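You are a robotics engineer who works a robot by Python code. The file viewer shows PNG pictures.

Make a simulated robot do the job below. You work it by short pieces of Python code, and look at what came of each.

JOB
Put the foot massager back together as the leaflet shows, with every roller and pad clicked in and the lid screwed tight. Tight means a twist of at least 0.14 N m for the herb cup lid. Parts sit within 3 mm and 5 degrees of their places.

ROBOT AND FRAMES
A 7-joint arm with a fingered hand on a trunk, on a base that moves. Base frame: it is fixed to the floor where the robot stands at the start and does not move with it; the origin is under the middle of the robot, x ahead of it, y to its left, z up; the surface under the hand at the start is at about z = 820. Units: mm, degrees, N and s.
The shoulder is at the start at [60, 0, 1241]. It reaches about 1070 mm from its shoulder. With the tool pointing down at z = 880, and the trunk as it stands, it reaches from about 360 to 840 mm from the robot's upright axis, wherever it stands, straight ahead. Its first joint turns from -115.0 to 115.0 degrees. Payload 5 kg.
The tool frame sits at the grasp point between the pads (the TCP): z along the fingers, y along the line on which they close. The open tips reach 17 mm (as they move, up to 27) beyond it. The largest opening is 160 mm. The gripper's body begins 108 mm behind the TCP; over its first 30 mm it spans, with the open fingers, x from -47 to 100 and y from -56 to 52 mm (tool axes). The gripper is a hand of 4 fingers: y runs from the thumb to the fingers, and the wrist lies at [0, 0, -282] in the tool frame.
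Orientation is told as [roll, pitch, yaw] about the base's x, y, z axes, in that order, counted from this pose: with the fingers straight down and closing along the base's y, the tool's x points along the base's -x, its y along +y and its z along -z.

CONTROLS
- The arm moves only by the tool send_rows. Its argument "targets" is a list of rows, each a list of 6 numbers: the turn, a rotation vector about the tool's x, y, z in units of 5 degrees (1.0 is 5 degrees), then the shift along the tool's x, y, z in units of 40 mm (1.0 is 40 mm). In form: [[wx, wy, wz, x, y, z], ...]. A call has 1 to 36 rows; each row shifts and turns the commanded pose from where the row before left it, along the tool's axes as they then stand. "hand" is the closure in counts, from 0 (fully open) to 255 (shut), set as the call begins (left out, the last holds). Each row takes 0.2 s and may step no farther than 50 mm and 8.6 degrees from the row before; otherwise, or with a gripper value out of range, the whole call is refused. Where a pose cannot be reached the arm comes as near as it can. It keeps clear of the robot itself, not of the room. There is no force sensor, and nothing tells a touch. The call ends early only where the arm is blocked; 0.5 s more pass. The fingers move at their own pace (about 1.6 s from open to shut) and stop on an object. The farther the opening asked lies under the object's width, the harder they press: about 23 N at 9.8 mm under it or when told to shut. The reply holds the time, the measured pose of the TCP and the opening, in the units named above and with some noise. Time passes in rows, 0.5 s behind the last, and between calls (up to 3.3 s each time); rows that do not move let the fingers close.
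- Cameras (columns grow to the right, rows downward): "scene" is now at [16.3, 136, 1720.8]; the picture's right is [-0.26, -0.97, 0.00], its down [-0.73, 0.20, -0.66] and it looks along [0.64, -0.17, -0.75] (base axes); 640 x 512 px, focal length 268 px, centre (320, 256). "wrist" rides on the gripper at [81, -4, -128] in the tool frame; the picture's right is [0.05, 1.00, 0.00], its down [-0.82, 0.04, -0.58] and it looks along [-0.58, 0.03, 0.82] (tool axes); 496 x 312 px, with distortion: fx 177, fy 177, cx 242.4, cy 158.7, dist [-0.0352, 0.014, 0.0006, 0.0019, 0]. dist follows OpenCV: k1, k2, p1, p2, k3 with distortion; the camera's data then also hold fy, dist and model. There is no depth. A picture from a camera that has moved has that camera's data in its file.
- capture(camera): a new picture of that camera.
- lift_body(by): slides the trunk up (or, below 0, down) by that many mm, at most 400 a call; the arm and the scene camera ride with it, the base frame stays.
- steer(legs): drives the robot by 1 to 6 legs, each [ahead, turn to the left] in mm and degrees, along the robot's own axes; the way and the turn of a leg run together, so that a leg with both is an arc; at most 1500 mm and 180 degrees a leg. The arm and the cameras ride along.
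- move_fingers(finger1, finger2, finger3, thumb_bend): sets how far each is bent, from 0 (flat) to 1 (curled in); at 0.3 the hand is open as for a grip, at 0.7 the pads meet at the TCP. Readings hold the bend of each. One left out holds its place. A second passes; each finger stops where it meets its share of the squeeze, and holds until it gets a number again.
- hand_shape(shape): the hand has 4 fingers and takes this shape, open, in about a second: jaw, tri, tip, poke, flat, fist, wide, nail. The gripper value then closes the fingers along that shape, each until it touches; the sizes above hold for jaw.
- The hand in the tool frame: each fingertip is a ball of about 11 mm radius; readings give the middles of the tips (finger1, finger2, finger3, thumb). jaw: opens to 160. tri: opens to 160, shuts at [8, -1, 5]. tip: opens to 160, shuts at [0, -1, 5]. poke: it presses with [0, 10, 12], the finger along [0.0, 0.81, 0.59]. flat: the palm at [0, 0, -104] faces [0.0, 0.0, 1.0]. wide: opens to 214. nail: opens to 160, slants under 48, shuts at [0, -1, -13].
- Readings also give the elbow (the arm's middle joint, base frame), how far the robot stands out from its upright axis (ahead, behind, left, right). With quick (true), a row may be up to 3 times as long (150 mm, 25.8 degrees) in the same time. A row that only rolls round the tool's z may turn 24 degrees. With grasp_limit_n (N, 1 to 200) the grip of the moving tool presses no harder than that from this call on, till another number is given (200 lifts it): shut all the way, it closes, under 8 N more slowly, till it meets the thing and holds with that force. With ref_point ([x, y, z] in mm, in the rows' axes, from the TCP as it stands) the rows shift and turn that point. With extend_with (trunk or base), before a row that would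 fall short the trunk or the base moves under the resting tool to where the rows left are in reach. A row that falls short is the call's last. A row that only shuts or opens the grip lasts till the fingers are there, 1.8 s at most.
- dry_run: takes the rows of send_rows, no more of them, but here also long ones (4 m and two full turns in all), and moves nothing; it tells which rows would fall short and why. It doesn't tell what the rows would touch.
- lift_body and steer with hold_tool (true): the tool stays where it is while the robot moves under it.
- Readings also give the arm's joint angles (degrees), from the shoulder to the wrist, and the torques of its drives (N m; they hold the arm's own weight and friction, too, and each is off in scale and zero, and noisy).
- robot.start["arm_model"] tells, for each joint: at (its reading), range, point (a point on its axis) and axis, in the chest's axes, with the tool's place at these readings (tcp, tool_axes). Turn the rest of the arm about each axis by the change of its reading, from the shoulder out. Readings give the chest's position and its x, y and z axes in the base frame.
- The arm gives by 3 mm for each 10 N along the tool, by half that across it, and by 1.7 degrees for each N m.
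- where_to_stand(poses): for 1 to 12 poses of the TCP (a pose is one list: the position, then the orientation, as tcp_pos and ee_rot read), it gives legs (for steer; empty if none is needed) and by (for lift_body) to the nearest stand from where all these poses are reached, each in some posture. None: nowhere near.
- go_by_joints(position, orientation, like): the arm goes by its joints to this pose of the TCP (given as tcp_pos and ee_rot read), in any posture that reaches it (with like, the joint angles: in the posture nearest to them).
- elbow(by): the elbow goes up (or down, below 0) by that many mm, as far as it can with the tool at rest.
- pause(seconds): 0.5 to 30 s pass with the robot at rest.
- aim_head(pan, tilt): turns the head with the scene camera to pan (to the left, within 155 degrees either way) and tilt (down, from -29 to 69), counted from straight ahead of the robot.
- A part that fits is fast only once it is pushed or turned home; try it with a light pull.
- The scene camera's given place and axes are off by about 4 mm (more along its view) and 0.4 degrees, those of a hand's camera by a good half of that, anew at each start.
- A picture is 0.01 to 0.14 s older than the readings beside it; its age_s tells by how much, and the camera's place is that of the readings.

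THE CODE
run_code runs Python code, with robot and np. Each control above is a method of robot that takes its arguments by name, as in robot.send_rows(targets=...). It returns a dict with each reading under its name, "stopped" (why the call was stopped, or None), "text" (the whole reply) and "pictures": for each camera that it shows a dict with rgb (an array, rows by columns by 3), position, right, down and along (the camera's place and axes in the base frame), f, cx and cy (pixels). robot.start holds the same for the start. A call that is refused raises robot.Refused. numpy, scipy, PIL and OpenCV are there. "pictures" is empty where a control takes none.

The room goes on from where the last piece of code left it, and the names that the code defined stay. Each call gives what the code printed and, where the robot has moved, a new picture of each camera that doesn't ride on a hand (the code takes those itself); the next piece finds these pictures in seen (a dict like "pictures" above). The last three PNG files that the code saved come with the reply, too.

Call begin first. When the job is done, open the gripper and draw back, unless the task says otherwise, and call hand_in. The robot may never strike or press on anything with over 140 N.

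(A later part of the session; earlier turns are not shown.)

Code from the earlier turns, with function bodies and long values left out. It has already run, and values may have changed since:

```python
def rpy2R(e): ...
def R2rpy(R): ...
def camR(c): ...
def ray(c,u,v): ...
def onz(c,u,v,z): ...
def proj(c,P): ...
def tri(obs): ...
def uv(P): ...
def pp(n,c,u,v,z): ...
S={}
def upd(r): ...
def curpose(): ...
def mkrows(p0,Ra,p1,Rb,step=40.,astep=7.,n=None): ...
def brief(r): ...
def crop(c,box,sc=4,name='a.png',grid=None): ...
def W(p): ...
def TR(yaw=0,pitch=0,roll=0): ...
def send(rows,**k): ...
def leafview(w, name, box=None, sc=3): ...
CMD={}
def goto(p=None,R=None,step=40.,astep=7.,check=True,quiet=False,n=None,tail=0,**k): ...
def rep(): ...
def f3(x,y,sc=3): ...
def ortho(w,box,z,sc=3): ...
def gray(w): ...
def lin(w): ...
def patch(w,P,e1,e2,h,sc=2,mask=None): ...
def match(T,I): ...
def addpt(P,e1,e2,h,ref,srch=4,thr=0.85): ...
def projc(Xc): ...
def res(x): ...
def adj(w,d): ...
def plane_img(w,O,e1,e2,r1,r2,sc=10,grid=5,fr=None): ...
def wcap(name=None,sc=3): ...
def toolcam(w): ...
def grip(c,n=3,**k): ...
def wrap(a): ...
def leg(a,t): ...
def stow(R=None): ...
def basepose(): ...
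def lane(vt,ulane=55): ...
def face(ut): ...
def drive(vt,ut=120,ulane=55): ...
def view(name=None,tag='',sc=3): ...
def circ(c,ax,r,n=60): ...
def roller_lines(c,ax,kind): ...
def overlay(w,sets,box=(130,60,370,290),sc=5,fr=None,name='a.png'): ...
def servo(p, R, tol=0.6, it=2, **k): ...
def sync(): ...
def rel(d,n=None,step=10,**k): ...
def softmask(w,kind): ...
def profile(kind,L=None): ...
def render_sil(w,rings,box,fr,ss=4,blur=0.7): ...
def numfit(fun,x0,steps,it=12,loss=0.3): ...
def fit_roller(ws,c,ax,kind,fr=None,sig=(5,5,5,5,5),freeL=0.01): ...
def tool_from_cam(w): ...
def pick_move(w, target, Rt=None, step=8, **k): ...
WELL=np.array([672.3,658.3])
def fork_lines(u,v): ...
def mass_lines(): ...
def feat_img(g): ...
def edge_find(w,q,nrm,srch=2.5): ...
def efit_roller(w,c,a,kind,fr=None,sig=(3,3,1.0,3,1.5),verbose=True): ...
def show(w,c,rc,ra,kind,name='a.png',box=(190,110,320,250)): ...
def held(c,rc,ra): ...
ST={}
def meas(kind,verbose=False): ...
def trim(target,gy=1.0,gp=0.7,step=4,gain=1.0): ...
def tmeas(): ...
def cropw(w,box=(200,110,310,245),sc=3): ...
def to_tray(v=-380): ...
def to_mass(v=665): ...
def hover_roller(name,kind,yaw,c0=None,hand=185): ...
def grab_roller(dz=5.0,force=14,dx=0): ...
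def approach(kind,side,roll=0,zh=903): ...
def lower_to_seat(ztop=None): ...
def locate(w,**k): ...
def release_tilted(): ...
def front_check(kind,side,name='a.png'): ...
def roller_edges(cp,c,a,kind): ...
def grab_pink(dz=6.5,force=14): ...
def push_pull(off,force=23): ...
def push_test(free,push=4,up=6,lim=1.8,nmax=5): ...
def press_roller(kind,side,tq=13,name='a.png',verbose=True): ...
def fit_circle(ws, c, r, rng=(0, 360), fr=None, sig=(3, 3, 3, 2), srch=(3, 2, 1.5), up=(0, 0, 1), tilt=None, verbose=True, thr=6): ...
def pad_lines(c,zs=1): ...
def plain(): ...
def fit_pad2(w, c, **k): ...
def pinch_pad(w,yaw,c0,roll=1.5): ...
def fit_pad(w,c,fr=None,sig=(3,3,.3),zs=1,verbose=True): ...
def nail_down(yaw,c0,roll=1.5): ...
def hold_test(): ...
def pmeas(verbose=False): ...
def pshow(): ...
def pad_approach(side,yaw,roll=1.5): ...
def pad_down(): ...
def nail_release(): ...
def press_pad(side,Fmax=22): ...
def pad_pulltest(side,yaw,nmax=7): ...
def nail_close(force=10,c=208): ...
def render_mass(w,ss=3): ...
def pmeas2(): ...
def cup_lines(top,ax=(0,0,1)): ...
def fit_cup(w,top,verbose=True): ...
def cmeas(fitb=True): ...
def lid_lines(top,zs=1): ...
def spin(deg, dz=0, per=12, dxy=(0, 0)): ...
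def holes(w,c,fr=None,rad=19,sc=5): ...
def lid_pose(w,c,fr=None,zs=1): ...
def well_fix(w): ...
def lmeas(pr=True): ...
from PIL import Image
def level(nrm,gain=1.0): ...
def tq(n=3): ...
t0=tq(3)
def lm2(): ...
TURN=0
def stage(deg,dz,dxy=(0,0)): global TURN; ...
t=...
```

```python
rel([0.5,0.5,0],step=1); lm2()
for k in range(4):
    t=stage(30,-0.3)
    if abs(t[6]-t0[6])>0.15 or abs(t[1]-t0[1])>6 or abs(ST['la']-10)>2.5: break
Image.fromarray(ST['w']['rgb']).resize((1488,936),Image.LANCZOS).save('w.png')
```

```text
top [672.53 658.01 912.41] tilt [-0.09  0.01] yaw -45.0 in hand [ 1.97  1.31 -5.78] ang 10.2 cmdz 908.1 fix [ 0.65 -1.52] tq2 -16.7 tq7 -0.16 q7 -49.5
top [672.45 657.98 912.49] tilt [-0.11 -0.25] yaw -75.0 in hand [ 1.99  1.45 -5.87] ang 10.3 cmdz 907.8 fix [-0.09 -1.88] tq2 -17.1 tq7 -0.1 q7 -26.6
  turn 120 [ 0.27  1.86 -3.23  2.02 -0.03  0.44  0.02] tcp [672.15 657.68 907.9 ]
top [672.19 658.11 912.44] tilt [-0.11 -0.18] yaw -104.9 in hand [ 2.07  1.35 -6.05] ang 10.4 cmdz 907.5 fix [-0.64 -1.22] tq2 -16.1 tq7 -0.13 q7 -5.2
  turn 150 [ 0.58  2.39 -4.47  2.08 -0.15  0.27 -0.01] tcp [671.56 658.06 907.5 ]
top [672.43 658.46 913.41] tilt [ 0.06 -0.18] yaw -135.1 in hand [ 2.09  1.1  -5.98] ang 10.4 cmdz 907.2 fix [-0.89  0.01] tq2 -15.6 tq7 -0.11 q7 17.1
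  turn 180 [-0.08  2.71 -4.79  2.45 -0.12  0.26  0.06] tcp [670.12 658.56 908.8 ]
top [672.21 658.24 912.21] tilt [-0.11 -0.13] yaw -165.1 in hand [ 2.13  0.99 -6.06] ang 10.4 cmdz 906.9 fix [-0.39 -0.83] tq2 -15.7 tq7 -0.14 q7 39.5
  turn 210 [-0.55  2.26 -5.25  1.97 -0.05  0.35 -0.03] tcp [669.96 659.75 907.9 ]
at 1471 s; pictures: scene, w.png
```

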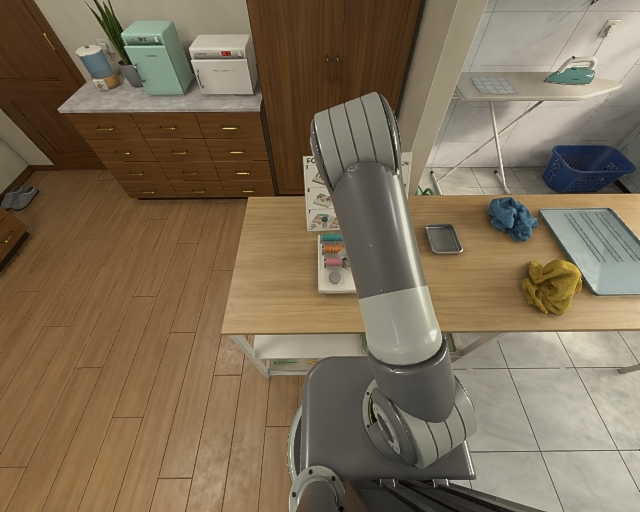

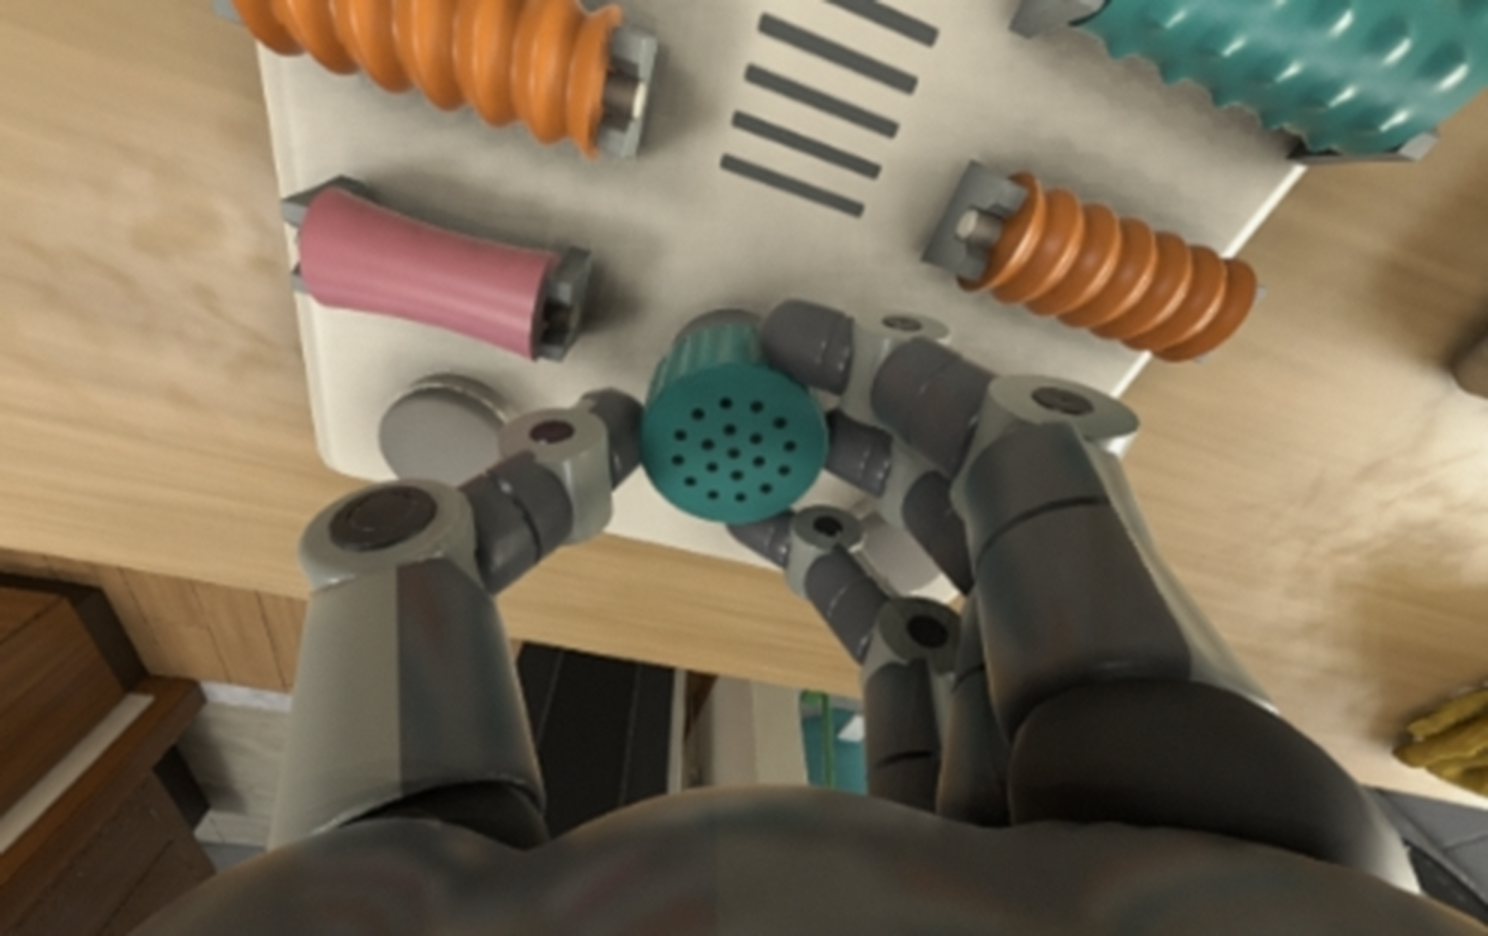

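```python
for k in range(6):
    t=stage(20,-0.12)
    if abs(t[6]-t0[6])>0.12 or abs(t[1]-t0[1])>6 or abs(ST['la']-10.4)>1.5: break
print(S['joint angles'],S["joints allow a turn about the tool's z of"])
Image.fromarray(ST['w']['rgb']).resize((1488,936),Image.LANCZOS).save('w.png')
```

```text
top [672.43 658.19 913.1 ] tilt [-0.15 -0.07] yaw 174.7 in hand [ 2.14  1.02 -6.1 ] ang 10.6 cmdz 906.8 fix [-0.24 -0.41] tq2 -16.6 tq7 -0.06 q7 54.4
  turn 230 [-1.7   2.33 -4.62  2.49  0.14  0.68  0.01] tcp [670.14 660.31 907.7 ]
top [672.11 658.34 912.21] tilt [-0.17  0.06] yaw 155.2 in hand [ 2.11  0.82 -5.96] ang 10.5 cmdz 906.7 fix [-1.26 -0.06] tq2 -16.4 tq7 -0.11 q7 69.0
  turn 250 [-1.72  2.15 -5.83  2.83  0.07  0.59  0.03] tcp [671.39 660.68 906.7 ]
top [672.2  658.25 912.49] tilt [0.29 0.12] yaw 135.1 in hand [ 2.1   0.48 -5.9 ] ang 10.6 cmdz 906.5 fix [-0.62  0.51] tq2 -16.4 tq7 -0.17 q7 84.2
  turn 270 [-1.16  1.98 -6.02  2.38 -0.02  0.65  0.03] tcp [671.56 660.82 906.6 ]
top [673.12 658.78 912.89] tilt [-0.21  0.42] yaw 114.7 in hand [ 2.23  0.53 -6.11] ang 10.6 cmdz 906.4 fix [0.2  1.57] tq2 -16.8 tq7 -0.2 q7 100.1
  turn 290 [-1.2   1.69 -6.37  1.53  0.29  0.42  0.02] tcp [670.58 661.12 906.8 ]
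top [670.5  654.08 911.73] tilt [0.17 0.16] yaw 94.9 in hand [ 2.18  0.44 -5.98] ang 10.7 cmdz 906.3 fix [-1.06 -1.9 ] tq2 -17.2 tq7 -0.08 q7 114.7
  turn 310 [-1.45  1.2  -8.03  1.65  0.24  0.38  0.05] tcp [670.87 661.18 906.7 ]
top [671.87 658.65 911.31] tilt [ 0.68 -0.1 ] yaw 74.7 in hand [ 2.09  0.39 -5.71] ang 10.9 cmdz 906.2 fix [0.5  0.36] tq2 -17.8 tq7 -0.09 q7 131.2
  turn 330 [-1.83  0.72 -8.17  1.62  0.45  0.68  0.04] tcp [673.12 660.25 906.8 ]
[-45.0, 57.3, -55.7, 112.3, 49.2, 59.3, 131.2] [60.0, -360.0]
at 1487 s; pictures: scene, w.png
```

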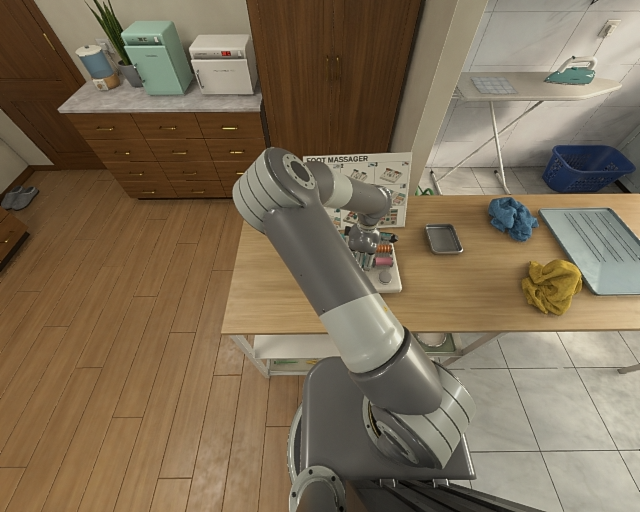

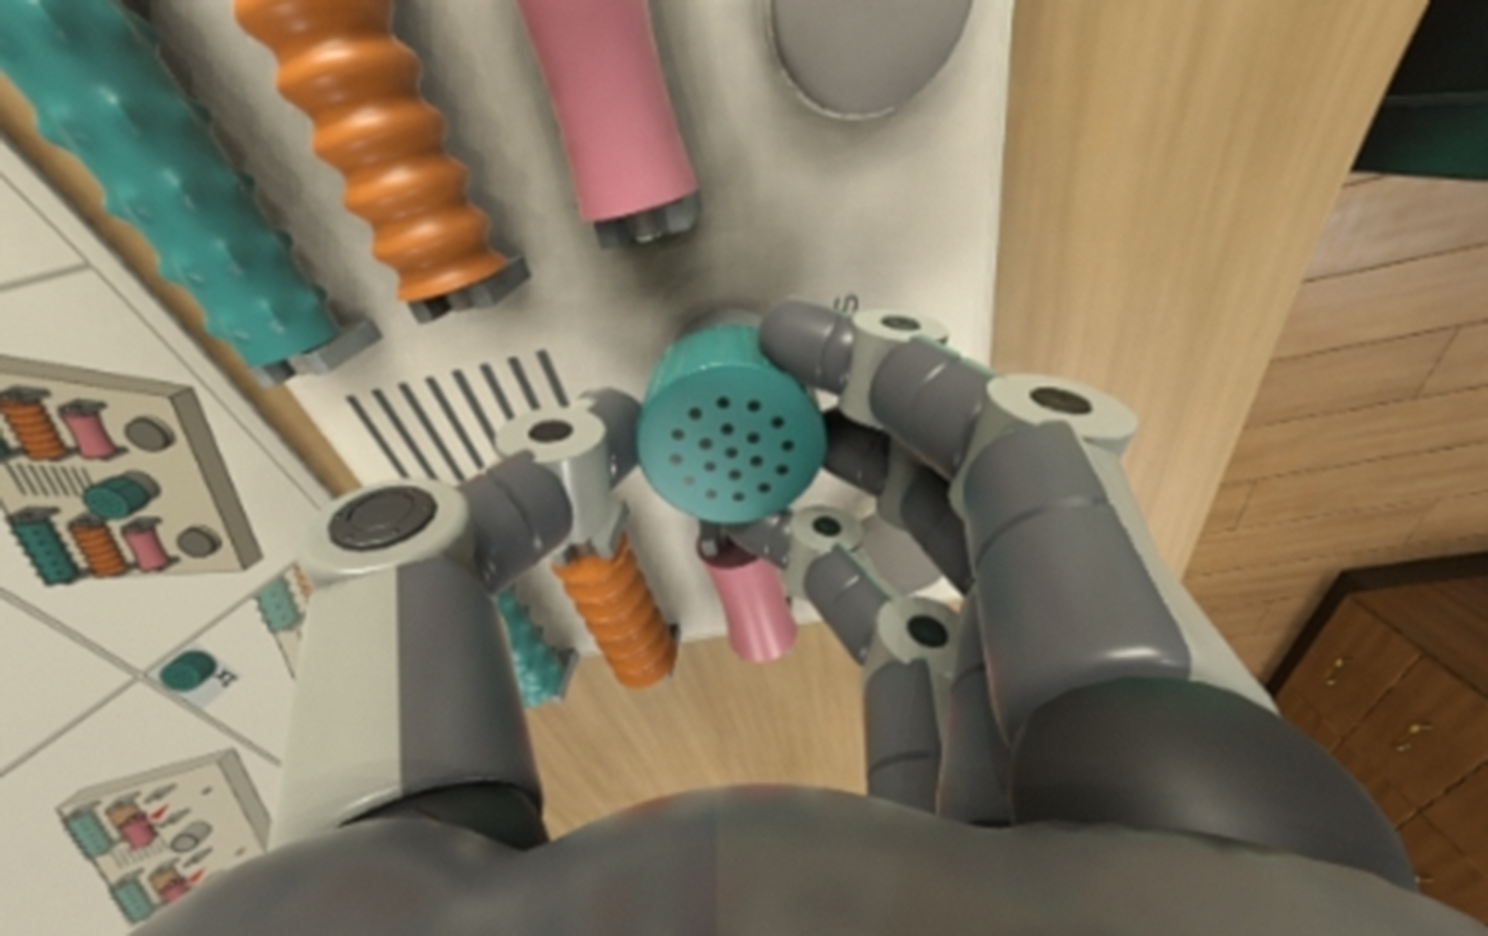

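```python
ta=tq(3); print(ta)
for k in range(3):
    rel([0,0,1.0],step=1); lm2(); t=tq(2); print('   ',np.round(t-ta,2))
rel([0,0,-2.5],step=1); lm2(); print(np.round(tq(2)-ta,2))
print(S['bend'],S['fingertips'])
```

```text
[ -2.34 -17.63  -5.82  -4.61   0.49   0.79  -0.07]
top [671.81 658.43 911.4 ] tilt [ 0.58 -0.03] yaw 74.7 in hand [ 2.1   0.68 -5.53] ang 10.9 cmdz 907.2 fix [0.48 0.27] tq2 -18.2 tq7 -0.12 q7 131.2
    [ 1.01 -0.55 -1.21 -1.15  0.04 -0.31 -0.09]
top [671.63 658.48 911.43] tilt [0.66 0.02] yaw 74.6 in hand [ 2.11  0.69 -5.56] ang 10.9 cmdz 908.2 fix [0.2  0.32] tq2 -18.3 tq7 -0.07 q7 131.2
    [ 0.71 -0.65 -1.55 -0.48  0.03 -0.32 -0.03]
top [671.75 658.48 911.41] tilt [0.55 0.03] yaw 74.7 in hand [ 2.08  0.56 -5.33] ang 10.9 cmdz 909.2 fix [0.36 0.24] tq2 -19.1 tq7 -0.12 q7 131.2
    [ 0.78 -0.68 -1.96 -0.25 -0.19 -0.19 -0.06]
top [671.78 658.46 911.3 ] tilt [ 0.7  -0.04] yaw 74.6 in hand [ 2.03  0.56 -5.51] ang 10.9 cmdz 906.7 fix [0.43 0.22] tq2 -17.1 tq7 -0.05 q7 131.1
[ 1.26  0.16 -0.87  0.35 -0.24 -0.17 -0.06]
[0.68, 0.59, 0.7, 0.59] [[30.0, 16.7, 4.8], [0.4, 33.6, 6.3], [-30.1, 9.4, 6.5], [1.0, -34.3, 4.2]]
at 1497 s; pictures: scene
```

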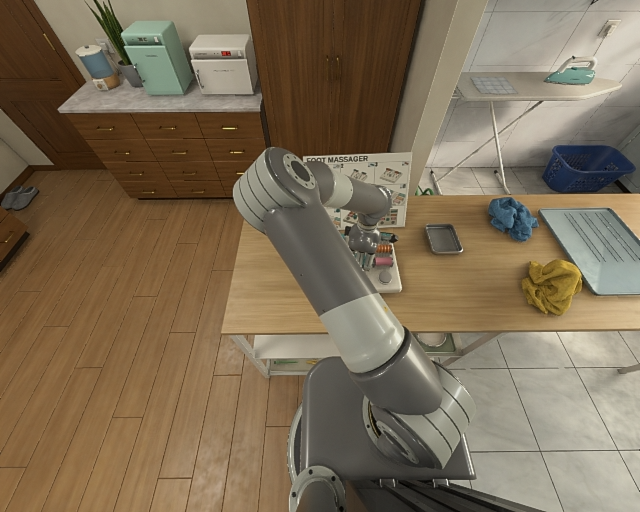

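```python
rel([0,0,0.8],step=1)
grip(155,n=5); print(S['finger_gap'],S['fingertips'],S['bend']); lm2()
rc_open=ST['rc'].copy()
Image.fromarray(ST['w']['rgb']).resize((1488,936),Image.LANCZOS).save('w.png')
```

```text
63.8 [[29.2, 41.7, 5.5], [0.2, 42.2, 6.3], [-29.7, 41.9, 5.7], [0.4, -44.6, 3.8]] [0.54, 0.54, 0.54, 0.54]
top [672.49 657.32 911.26] tilt [ 0.24 -0.  ] yaw 74.8 in hand [ 4.53  0.07 -5.9 ] ang 10.6 cmdz 907.5 fix [ 0.22 -0.19] tq2 -17.7 tq7 -0.12 q7 131.2
at 1499 s; pictures: scene, w.png
```

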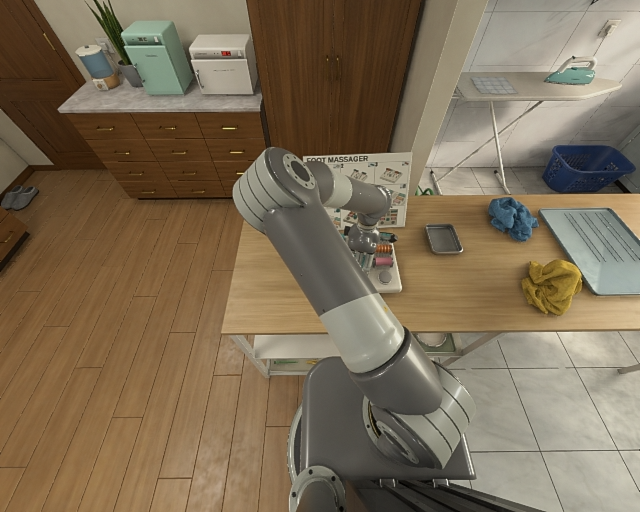

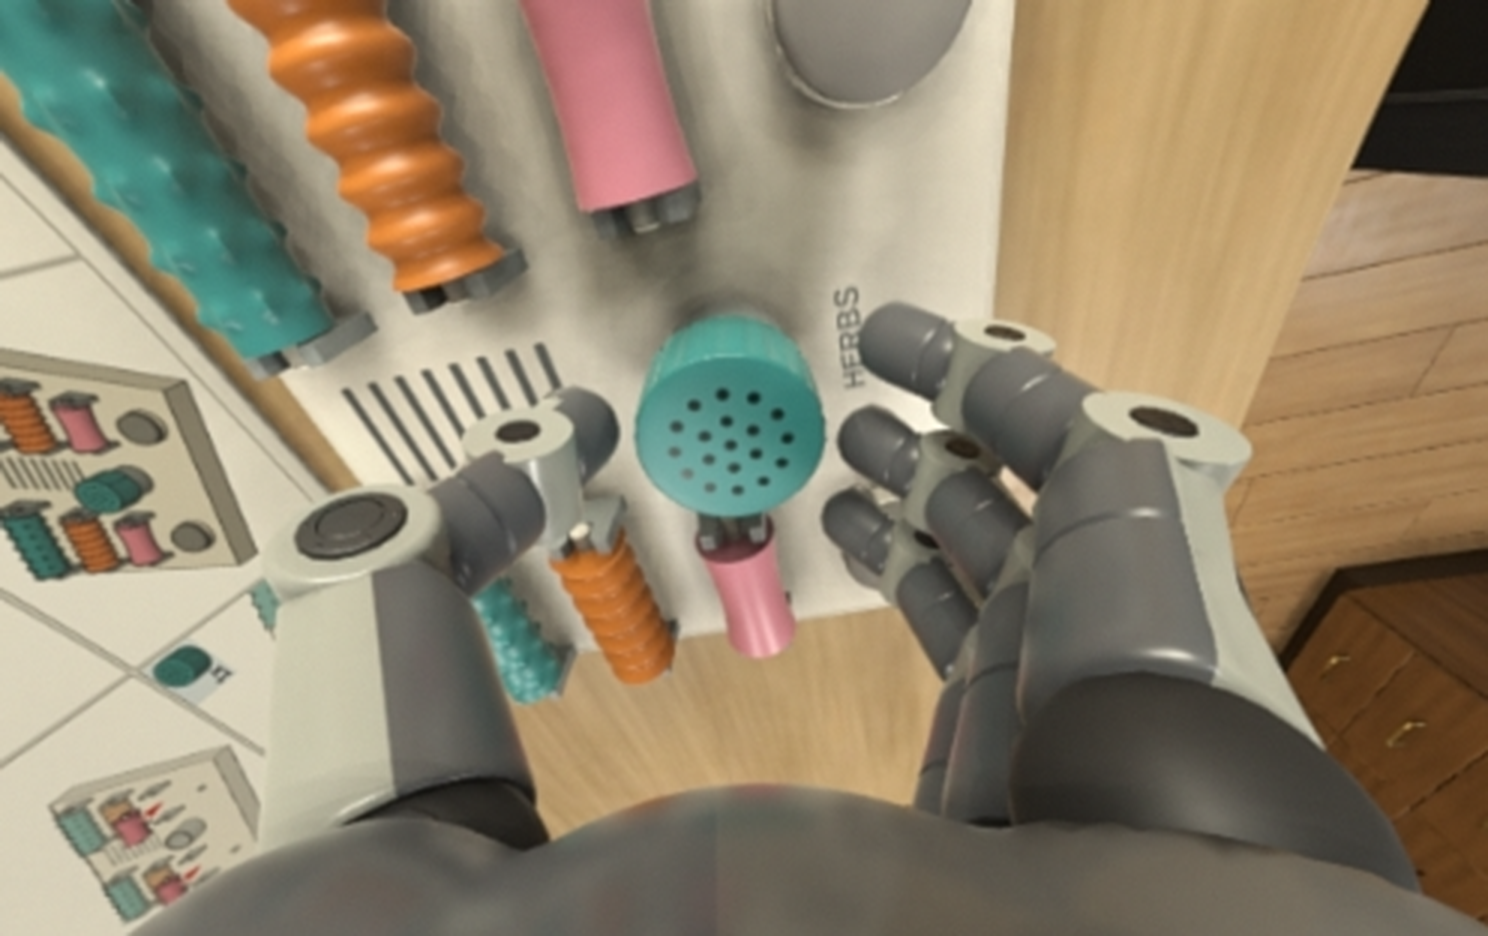

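```python
rel([0,0,35],step=8)
ST['rc']=np.array([0,0,0.])
spin(-170,per=12); spin(-170,per=12)
goto([*WELL,935.],TR(55),check=True,quiet=True)
print(S['joint angles'],S["joints allow a turn about the tool's z of"])
ST['rc']=CMD['R'].T@(W([*WELL,911.3])-CMD['p']); print(ST['rc'])
lm2(); lm2()
Image.fromarray(ST['w']['rgb']).resize((1488,936),Image.LANCZOS).save('w.png')
```

```text
[19.3, 37.8, 24.3, 113.7, -36.7, 39.1, -132.9] [360.0, -50.0]
[ 0.   0.  23.7]
top [672.17 658.31 913.23] tilt [0.04 0.31] yaw 55.1 in hand [ 0.87 -0.12 21.81] ang -29.8 cmdz 935.0 fix [0.24 1.5 ] tq2 -18.1 tq7 -0.2 q7 -132.8
top [672.46 657.61 913.16] tilt [-0.05  0.22] yaw 55.1 in hand [ 0.86 -0.11 21.88] ang -29.9 cmdz 935.0 fix [0.43 0.76] tq2 -18.2 tq7 -0.2 q7 -132.8
at 1515 s; pictures: scene, w.png
```

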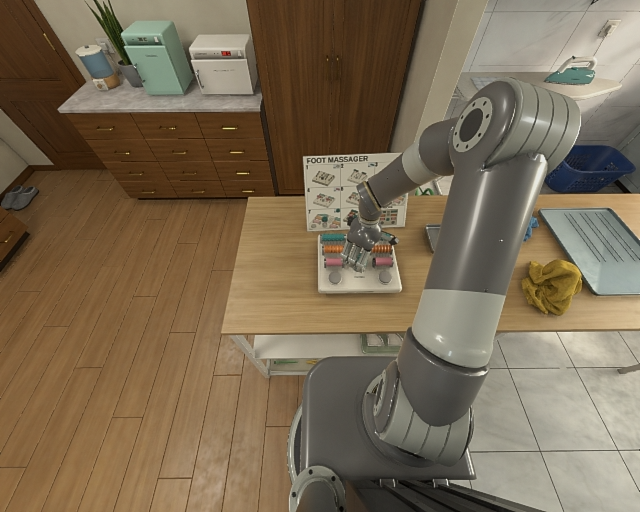

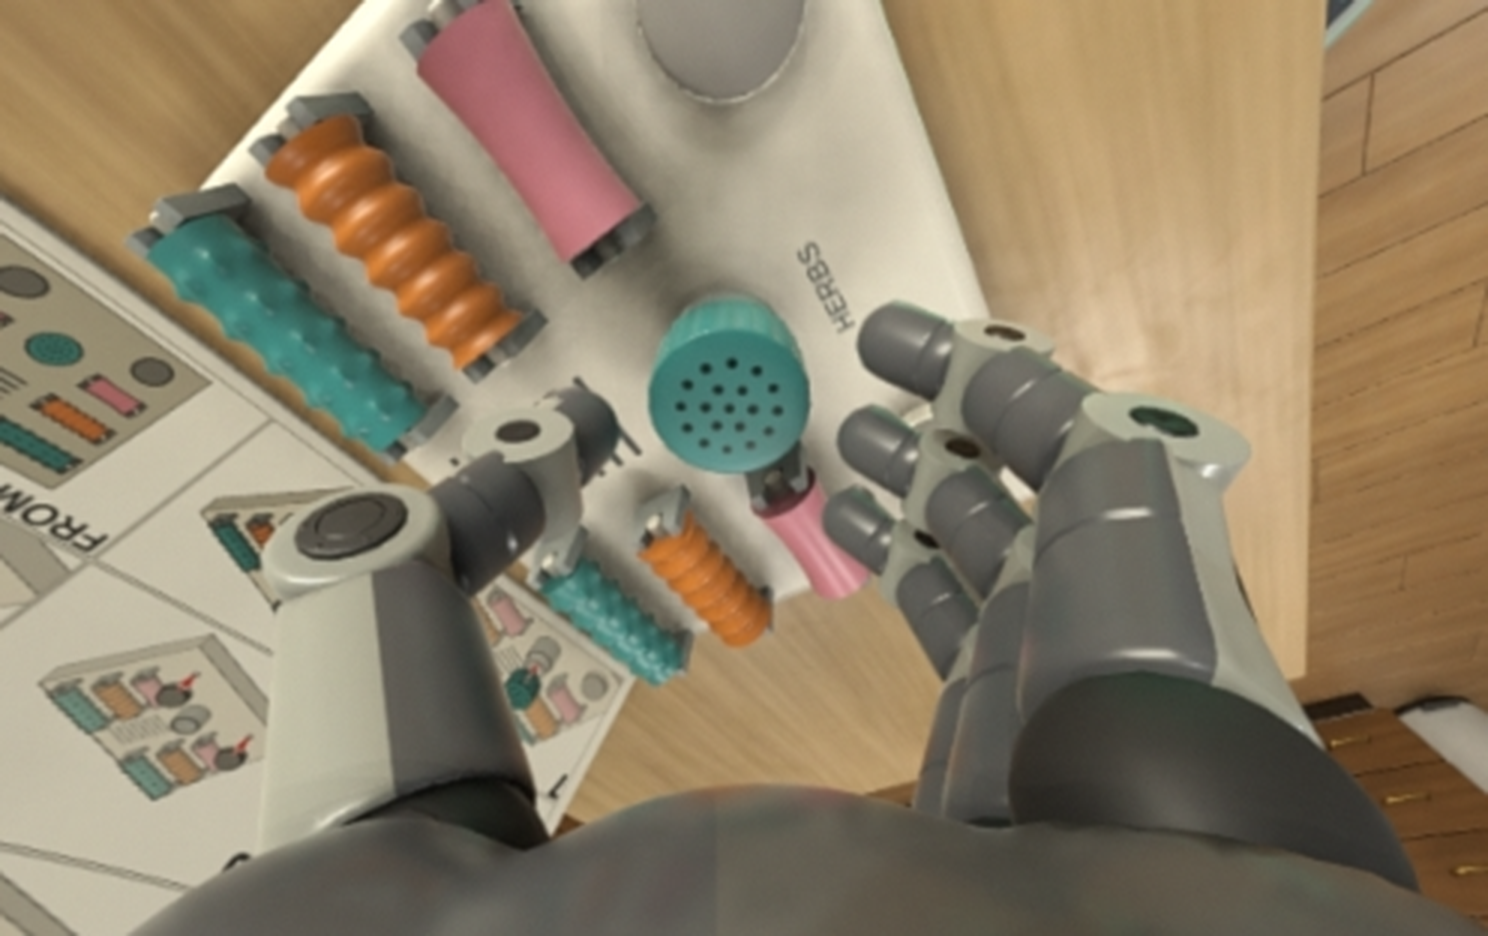

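```python
rel([0,0,-26],step=5); ST['rc']=ST['rc']-np.array([0,0,26.]); lm2()
grip(255,n=6,grasp_limit_n=12); print(S['finger_gap'],S['fingertips'],S['bend']); lm2(); lm2()
t0=tq(4); print(t0); LA0=ST['la']
Image.fromarray(ST['w']['rgb']).resize((1488,936),Image.LANCZOS).save('w.png')
```

```text
top [672.47 657.97 911.77] tilt [-0.18  0.64] yaw 55.1 in hand [ 0.33  0.63 -3.96] ang -30.0 cmdz 909.0 fix [ 0.08 -0.61] tq2 -18.8 tq7 -0.19 q7 -130.5
38.1 [[29.4, 16.8, 7.4], [0.1, 36.5, 6.2], [-29.9, 19.2, 6.5], [0.4, -37.9, 3.1]] [0.66, 0.57, 0.66, 0.58]
top [671.63 658.1  911.94] tilt [-0.24  0.76] yaw 55.1 in hand [ 0.34  0.77 -4.5 ] ang -29.9 cmdz 909.0 fix [-0.68 -0.47] tq2 -18.2 tq7 -0.17 q7 -130.6
top [671.39 658.26 911.8 ] tilt [-0.28  0.73] yaw 55.1 in hand [ 0.24  0.64 -4.36] ang -30.0 cmdz 909.0 fix [-0.98 -0.38] tq2 -18.9 tq7 -0.1 q7 -130.6
[ -0.45 -18.61   2.37  -5.93   0.1    0.15  -0.09]
at 1522 s; pictures: scene, w.png
```

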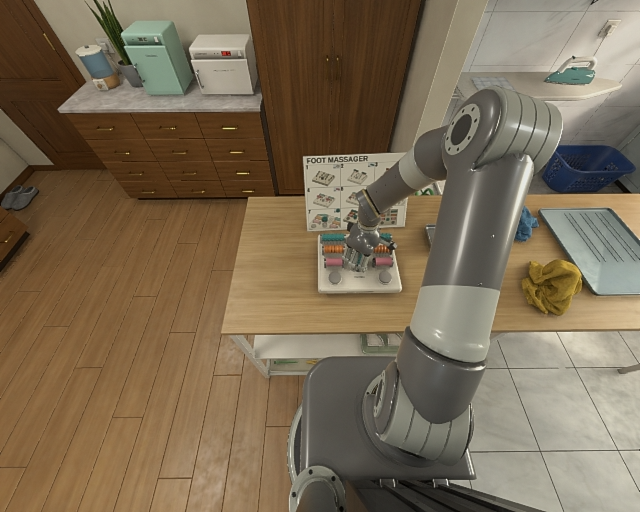

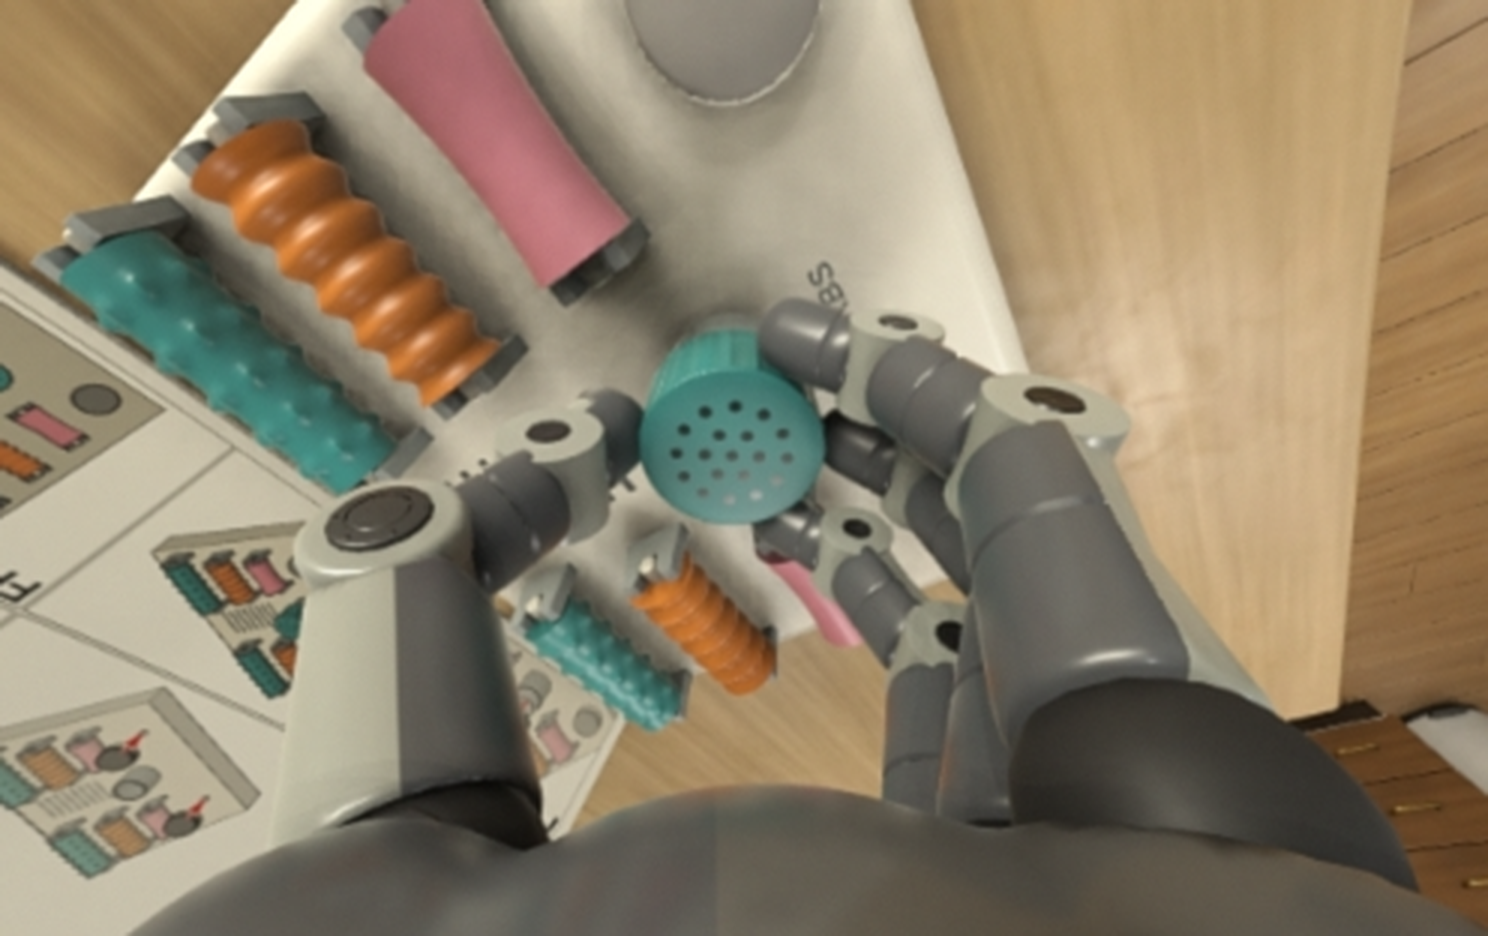

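```python
def slip(): return (ST['la']-LA0+30)%60-30
rel([0,0,-0.8],step=1)
for k in range(10):
    t=stage(15,-0.11); print('      slip %.2f'%slip(),'d7 %.2f'%(t[6]-t0[6]))
    if abs(t[6]-t0[6])>0.13 or abs(t[1]-t0[1])>6 or abs(slip())>1.6: break
print(S['joint angles'],S["joints allow a turn about the tool's z of"])
Image.fromarray(ST['w']['rgb']).resize((1488,936),Image.LANCZOS).save('w.png')
```

```text
top [673.19 657.03 911.86] tilt [-0.3   0.12] yaw 40.1 in hand [ 0.04  0.61 -3.93] ang -30.1 cmdz 908.1 fix [ 0.28 -0.62] tq2 -18.4 tq7 -0.1 q7 -118.4
  turn 345 [ 0.45 -0.03 -1.   -0.16 -0.04 -0.15  0.02] tcp [671.49 658.35 907.6 ]
      slip -0.04 d7 0.02
top [671.94 658.57 911.94] tilt [-0.04  0.19] yaw 25.1 in hand [ 0.27  0.7  -4.71] ang 29.9 cmdz 908.0 fix [ 0.63 -0.69] tq2 -18.7 tq7 -0.18 q7 -106.1
  turn 360 [ 0.29  0.43 -1.5  -0.07 -0.09 -0.02 -0.08] tcp [671.3  658.31 907.2 ]
      slip -0.08 d7 -0.08
top [672.03 658.61 912.05] tilt [ 0.15 -0.05] yaw 10.2 in hand [ 0.32  0.78 -4.53] ang -29.9 cmdz 907.9 fix [0.59 0.58] tq2 -18.4 tq7 -0.16 q7 -94.3
  turn 375 [ 0.64 -0.09 -1.58 -0.5  -0.08 -0.14 -0.01] tcp [671.89 657.93 907.9 ]
      slip 0.09 d7 -0.01
top [672.39 658.23 911.31] tilt [ 0.34 -0.01] yaw -5.0 in hand [ 0.27  1.14 -4.48] ang 29.9 cmdz 907.8 fix [1.12 0.21] tq2 -18.9 tq7 -0.18 q7 -82.4
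  turn 390 [ 1.34 -0.13 -2.6  -0.63 -0.2  -0.16 -0.01] tcp [671.74 657.69 907.7 ]
      slip -0.07 d7 -0.01
top [672.28 658.54 911.12] tilt [ 0.12 -0.15] yaw -19.7 in hand [ 0.35  1.08 -4.55] ang -30.0 cmdz 907.7 fix [ 1.8  -0.95] tq2 -18.6 tq7 -0.21 q7 -72.4
  turn 405 [ 0.76 -0.34 -2.94 -0.38 -0.14 -0.19  0.02] tcp [671.68 657.98 907.6 ]
      slip 0.04 d7 0.01
top [671.96 658.75 912.16] tilt [-0.02 -0.04] yaw -34.6 in hand [ 0.19  1.29 -4.55] ang -29.9 cmdz 907.5 fix [-0.32 -0.45] tq2 -18.4 tq7 -0.1 q7 -61.1
  turn 420 [ 0.33  0.73 -2.92  1.19  0.02  0.33 -0.02] tcp [671.07 657.95 906.3 ]
      slip 0.08 d7 -0.02
top [672.23 658.74 912.07] tilt [0.03 0.02] yaw -49.9 in hand [ 0.14  1.44 -4.33] ang -29.8 cmdz 907.4 fix [ 0.51 -0.23] tq2 -18.8 tq7 -0.15 q7 -49.5
  turn 435 [ 0.44  0.54 -3.35  1.23 -0.03  0.42 -0.01] tcp [671.   658.24 906.3 ]
      slip 0.19 d7 -0.01
top [672.41 658.61 911.22] tilt [ 0.08 -0.12] yaw -65.0 in hand [ 0.32  1.44 -4.46] ang -30.1 cmdz 907.3 fix [ 1.58 -0.97] tq2 -17.9 tq7 -0.14 q7 -38.0
  turn 450 [ 1.03  0.38 -3.75  0.94 -0.14  0.42 -0.04] tcp [670.96 658.44 906.1 ]
      slip -0.04 d7 -0.04
top [672.56 658.34 910.69] tilt [-0.1 -0.1] yaw -79.9 in hand [ 0.31  1.54 -4.27] ang -30.0 cmdz 907.2 fix [ 0.26 -0.39] tq2 -18.2 tq7 -0.12 q7 -27.3
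  turn 465 [ 1.04 -0.51 -3.92  1.16 -0.01  0.48 -0.05] tcp [671.63 659.61 906.3 ]
      slip -0.01 d7 -0.05
top [672.46 658.06 910.13] tilt [-0.16 -0.11] yaw -94.6 in hand [ 0.39  1.61 -4.28] ang -30.0 cmdz 907.1 fix [-0.06 -0.85] tq2 -18.3 tq7 -0.12 q7 -16.6
  turn 480 [ 0.6  -0.14 -4.76  1.29 -0.13  0.49 -0.06] tcp [671.68 659.83 906.2 ]
      slip -0.02 d7 -0.06
[-10.8, 39.0, -11.6, 113.7, 7.5, 32.9, -16.6] [250.0, -210.0]
at 1548 s; pictures: scene, w.png
```

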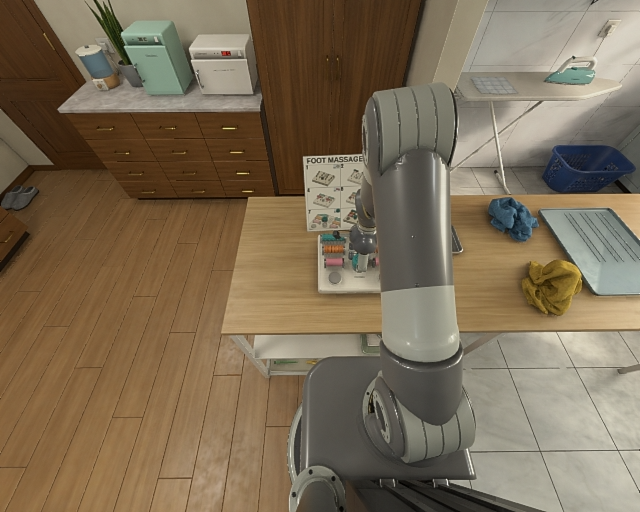

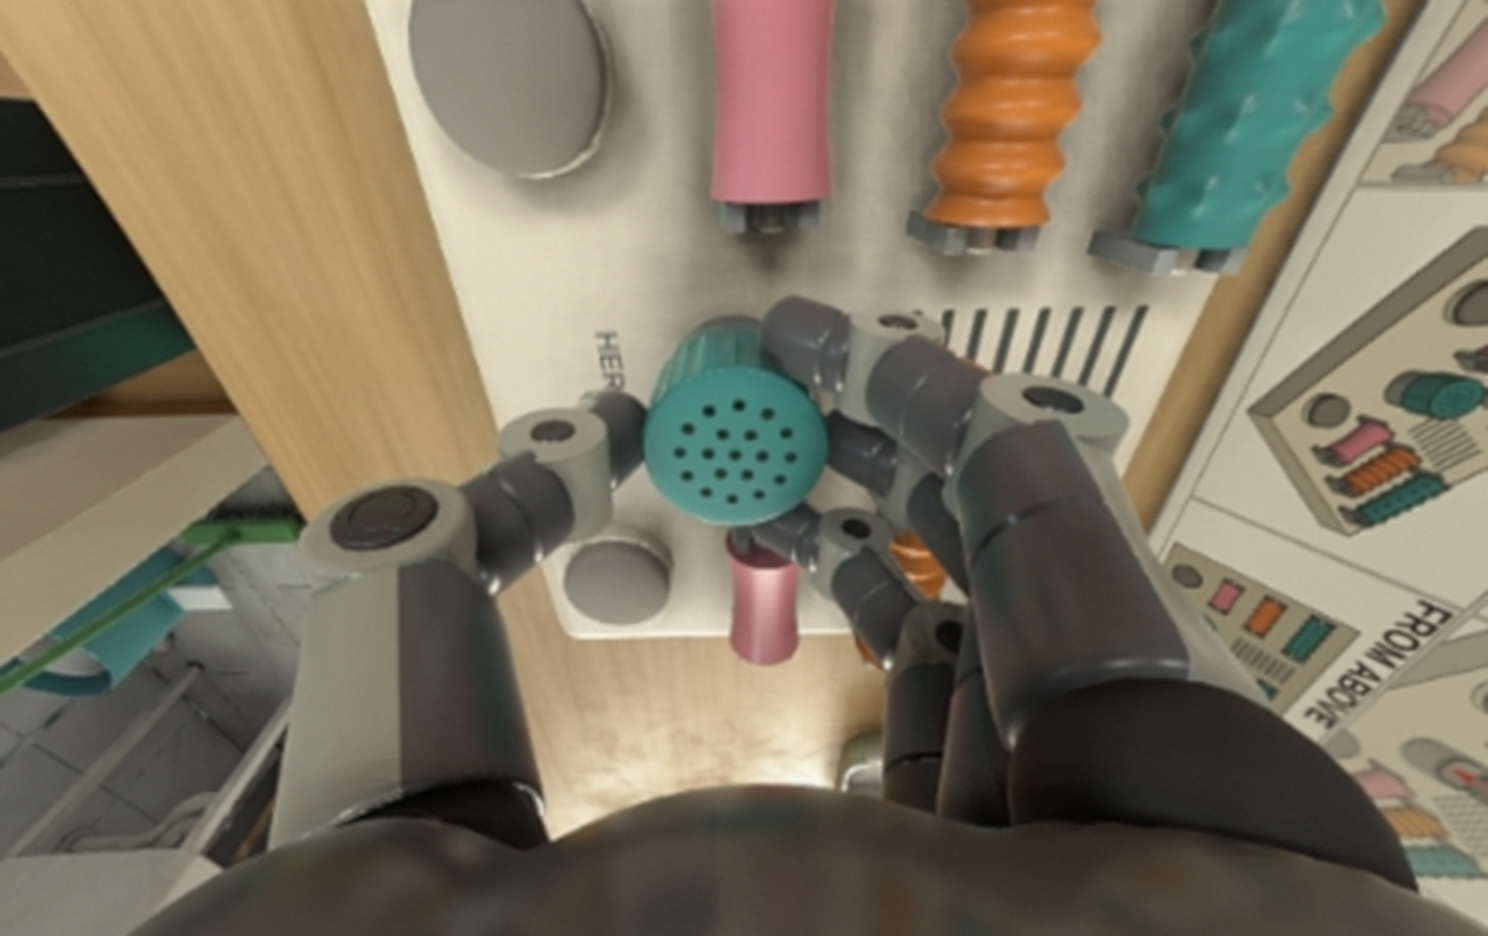

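```python
for k in range(12):
    t=stage(15,-0.13); print('      slip %.2f'%slip(),'d7 %.2f'%(t[6]-t0[6]))
    if abs(t[6]-t0[6])>0.14 or abs(t[1]-t0[1])>6 or abs(slip())>1.6: break
print(S['joint angles'],S["joints allow a turn about the tool's z of"])
Image.fromarray(ST['w']['rgb']).resize((1488,936),Image.LANCZOS).save('w.png')
```

```text
top [672.41 658.14 910.06] tilt [-0.22 -0.07] yaw -109.7 in hand [ 0.51  1.59 -4.38] ang 29.9 cmdz 907.0 fix [-1.17 -2.14] tq2 -18.6 tq7 -0.09 q7 -5.5
  turn 495 [ 0.36  0.15 -5.22  1.56 -0.16  0.42  0.04] tcp [671.81 660.16 906.2 ]
      slip -0.06 d7 0.04
top [672.49 658.55 911.33] tilt [-0.27 -0.31] yaw -124.9 in hand [ 0.54  1.68 -4.2 ] ang -29.9 cmdz 906.8 fix [ 0.15 -0.83] tq2 -18.4 tq7 -0.07 q7 6.1
  turn 510 [ 0.39  0.07 -5.67  1.9  -0.26  0.43  0.01] tcp [672.18 660.35 907.  ]
      slip 0.07 d7 0.01
top [672.28 658.12 910.07] tilt [-0.06  0.03] yaw -139.7 in hand [ 0.32  1.68 -3.82] ang -30.0 cmdz 906.7 fix [-1.28 -0.55] tq2 -18.8 tq7 -0.08 q7 17.1
  turn 525 [ 0.36 -0.04 -6.04  1.33 -0.22  0.34 -0.05] tcp [672.57 660.43 907.  ]
      slip -0.01 d7 -0.05
top [672.26 658.19 909.62] tilt [-0.27  0.01] yaw -154.8 in hand [ 0.59  1.61 -3.95] ang 29.9 cmdz 906.6 fix [-0.61 -0.02] tq2 -17.9 tq7 -0.09 q7 27.8
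  turn 540 [ 0.51  0.36 -6.06  1.22 -0.24  0.51  0.01] tcp [672.13 661.05 906.4 ]
      slip -0.10 d7 0.01
top [672.44 658.01 910.18] tilt [-0.07 -0.06] yaw -169.8 in hand [ 0.61  1.25 -4.03] ang 29.9 cmdz 906.5 fix [-0.2   0.17] tq2 -18.7 tq7 -0.13 q7 38.8
  turn 555 [ 0.46  0.55 -6.94  2.18 -0.26  0.43 -0.01] tcp [672.49 660.82 906.2 ]
      slip -0.09 d7 -0.01
top [672.44 658.07 910.53] tilt [-0.24  0.18] yaw 175.3 in hand [ 0.67  1.22 -4.1 ] ang 29.9 cmdz 906.3 fix [-1.54 -0.14] tq2 -18.4 tq7 -0.05 q7 50.2
  turn 570 [ 0.8   0.35 -7.26  1.78 -0.36  0.43 -0.08] tcp [672.04 659.6  907.1 ]
      slip -0.11 d7 -0.08
top [671.93 658.24 909.15] tilt [-0.18  0.12] yaw 160.3 in hand [ 0.61  1.21 -3.91] ang 29.8 cmdz 906.2 fix [-0.65 -1.15] tq2 -18.5 tq7 -0.06 q7 61.8
  turn 585 [-0.39  0.54 -6.76  1.75 -0.1   0.63 -0.01] tcp [672.16 659.52 907.  ]
      slip -0.15 d7 -0.01
top [671.87 658.38 908.79] tilt [-0.27  0.18] yaw 145.0 in hand [ 0.73  1.03 -4.02] ang 29.6 cmdz 906.1 fix [-1.17  0.66] tq2 -18.7 tq7 -0.08 q7 73.5
  turn 600 [-0.51  0.34 -7.36  1.86 -0.15  0.64 -0.01] tcp [672.32 659.25 906.9 ]
      slip -0.42 d7 -0.01
top [671.8  658.29 909.43] tilt [0.16 0.39] yaw 130.1 in hand [ 0.66  0.93 -3.77] ang 29.7 cmdz 905.9 fix [-0.54 -0.18] tq2 -18.8 tq7 -0.17 q7 85.1
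  turn 615 [-0.25 -0.32 -8.36  1.2  -0.12  0.57  0.01] tcp [672.98 659.5  906.  ]
      slip -0.31 d7 0.01
top [673.99 659.28 909.64] tilt [-0.47  0.63] yaw 115.3 in hand [ 0.88  0.98 -4.23] ang 29.5 cmdz 905.8 fix [1.95 0.69] tq2 -18.8 tq7 -0.12 q7 96.9
  turn 630 [-0.76 -0.09 -8.7   1.32  0.02  0.47 -0.05] tcp [673.22 659.35 905.8 ]
      slip -0.45 d7 -0.05
top [672.87 658.84 909.85] tilt [-0.19 -0.09] yaw 99.9 in hand [ 0.5   0.97 -3.64] ang 29.3 cmdz 905.7 fix [-0.31 -1.37] tq2 -18.5 tq7 -0.14 q7 109.1
  turn 645 [-0.66  0.23 -8.85  0.51  0.17  0.36 -0.03] tcp [673.17 659.13 905.7 ]
      slip -0.68 d7 -0.03
top [671.22 657.77 909.54] tilt [0.03 0.23] yaw 85.3 in hand [ 0.84  0.91 -3.88] ang 29.5 cmdz 905.5 fix [-0.36  0.01] tq2 -19.4 tq7 -0.11 q7 121.4
  turn 660 [ -1.03  -0.6  -10.39   0.04   0.35   0.29  -0.03] tcp [673.43 659.8  906.1 ]
      slip -0.46 d7 -0.03
[-44.7, 56.4, -54.9, 113.0, 49.6, 57.2, 121.3] [70.0, -360.0]
at 1577 s; pictures: scene, w.png
```

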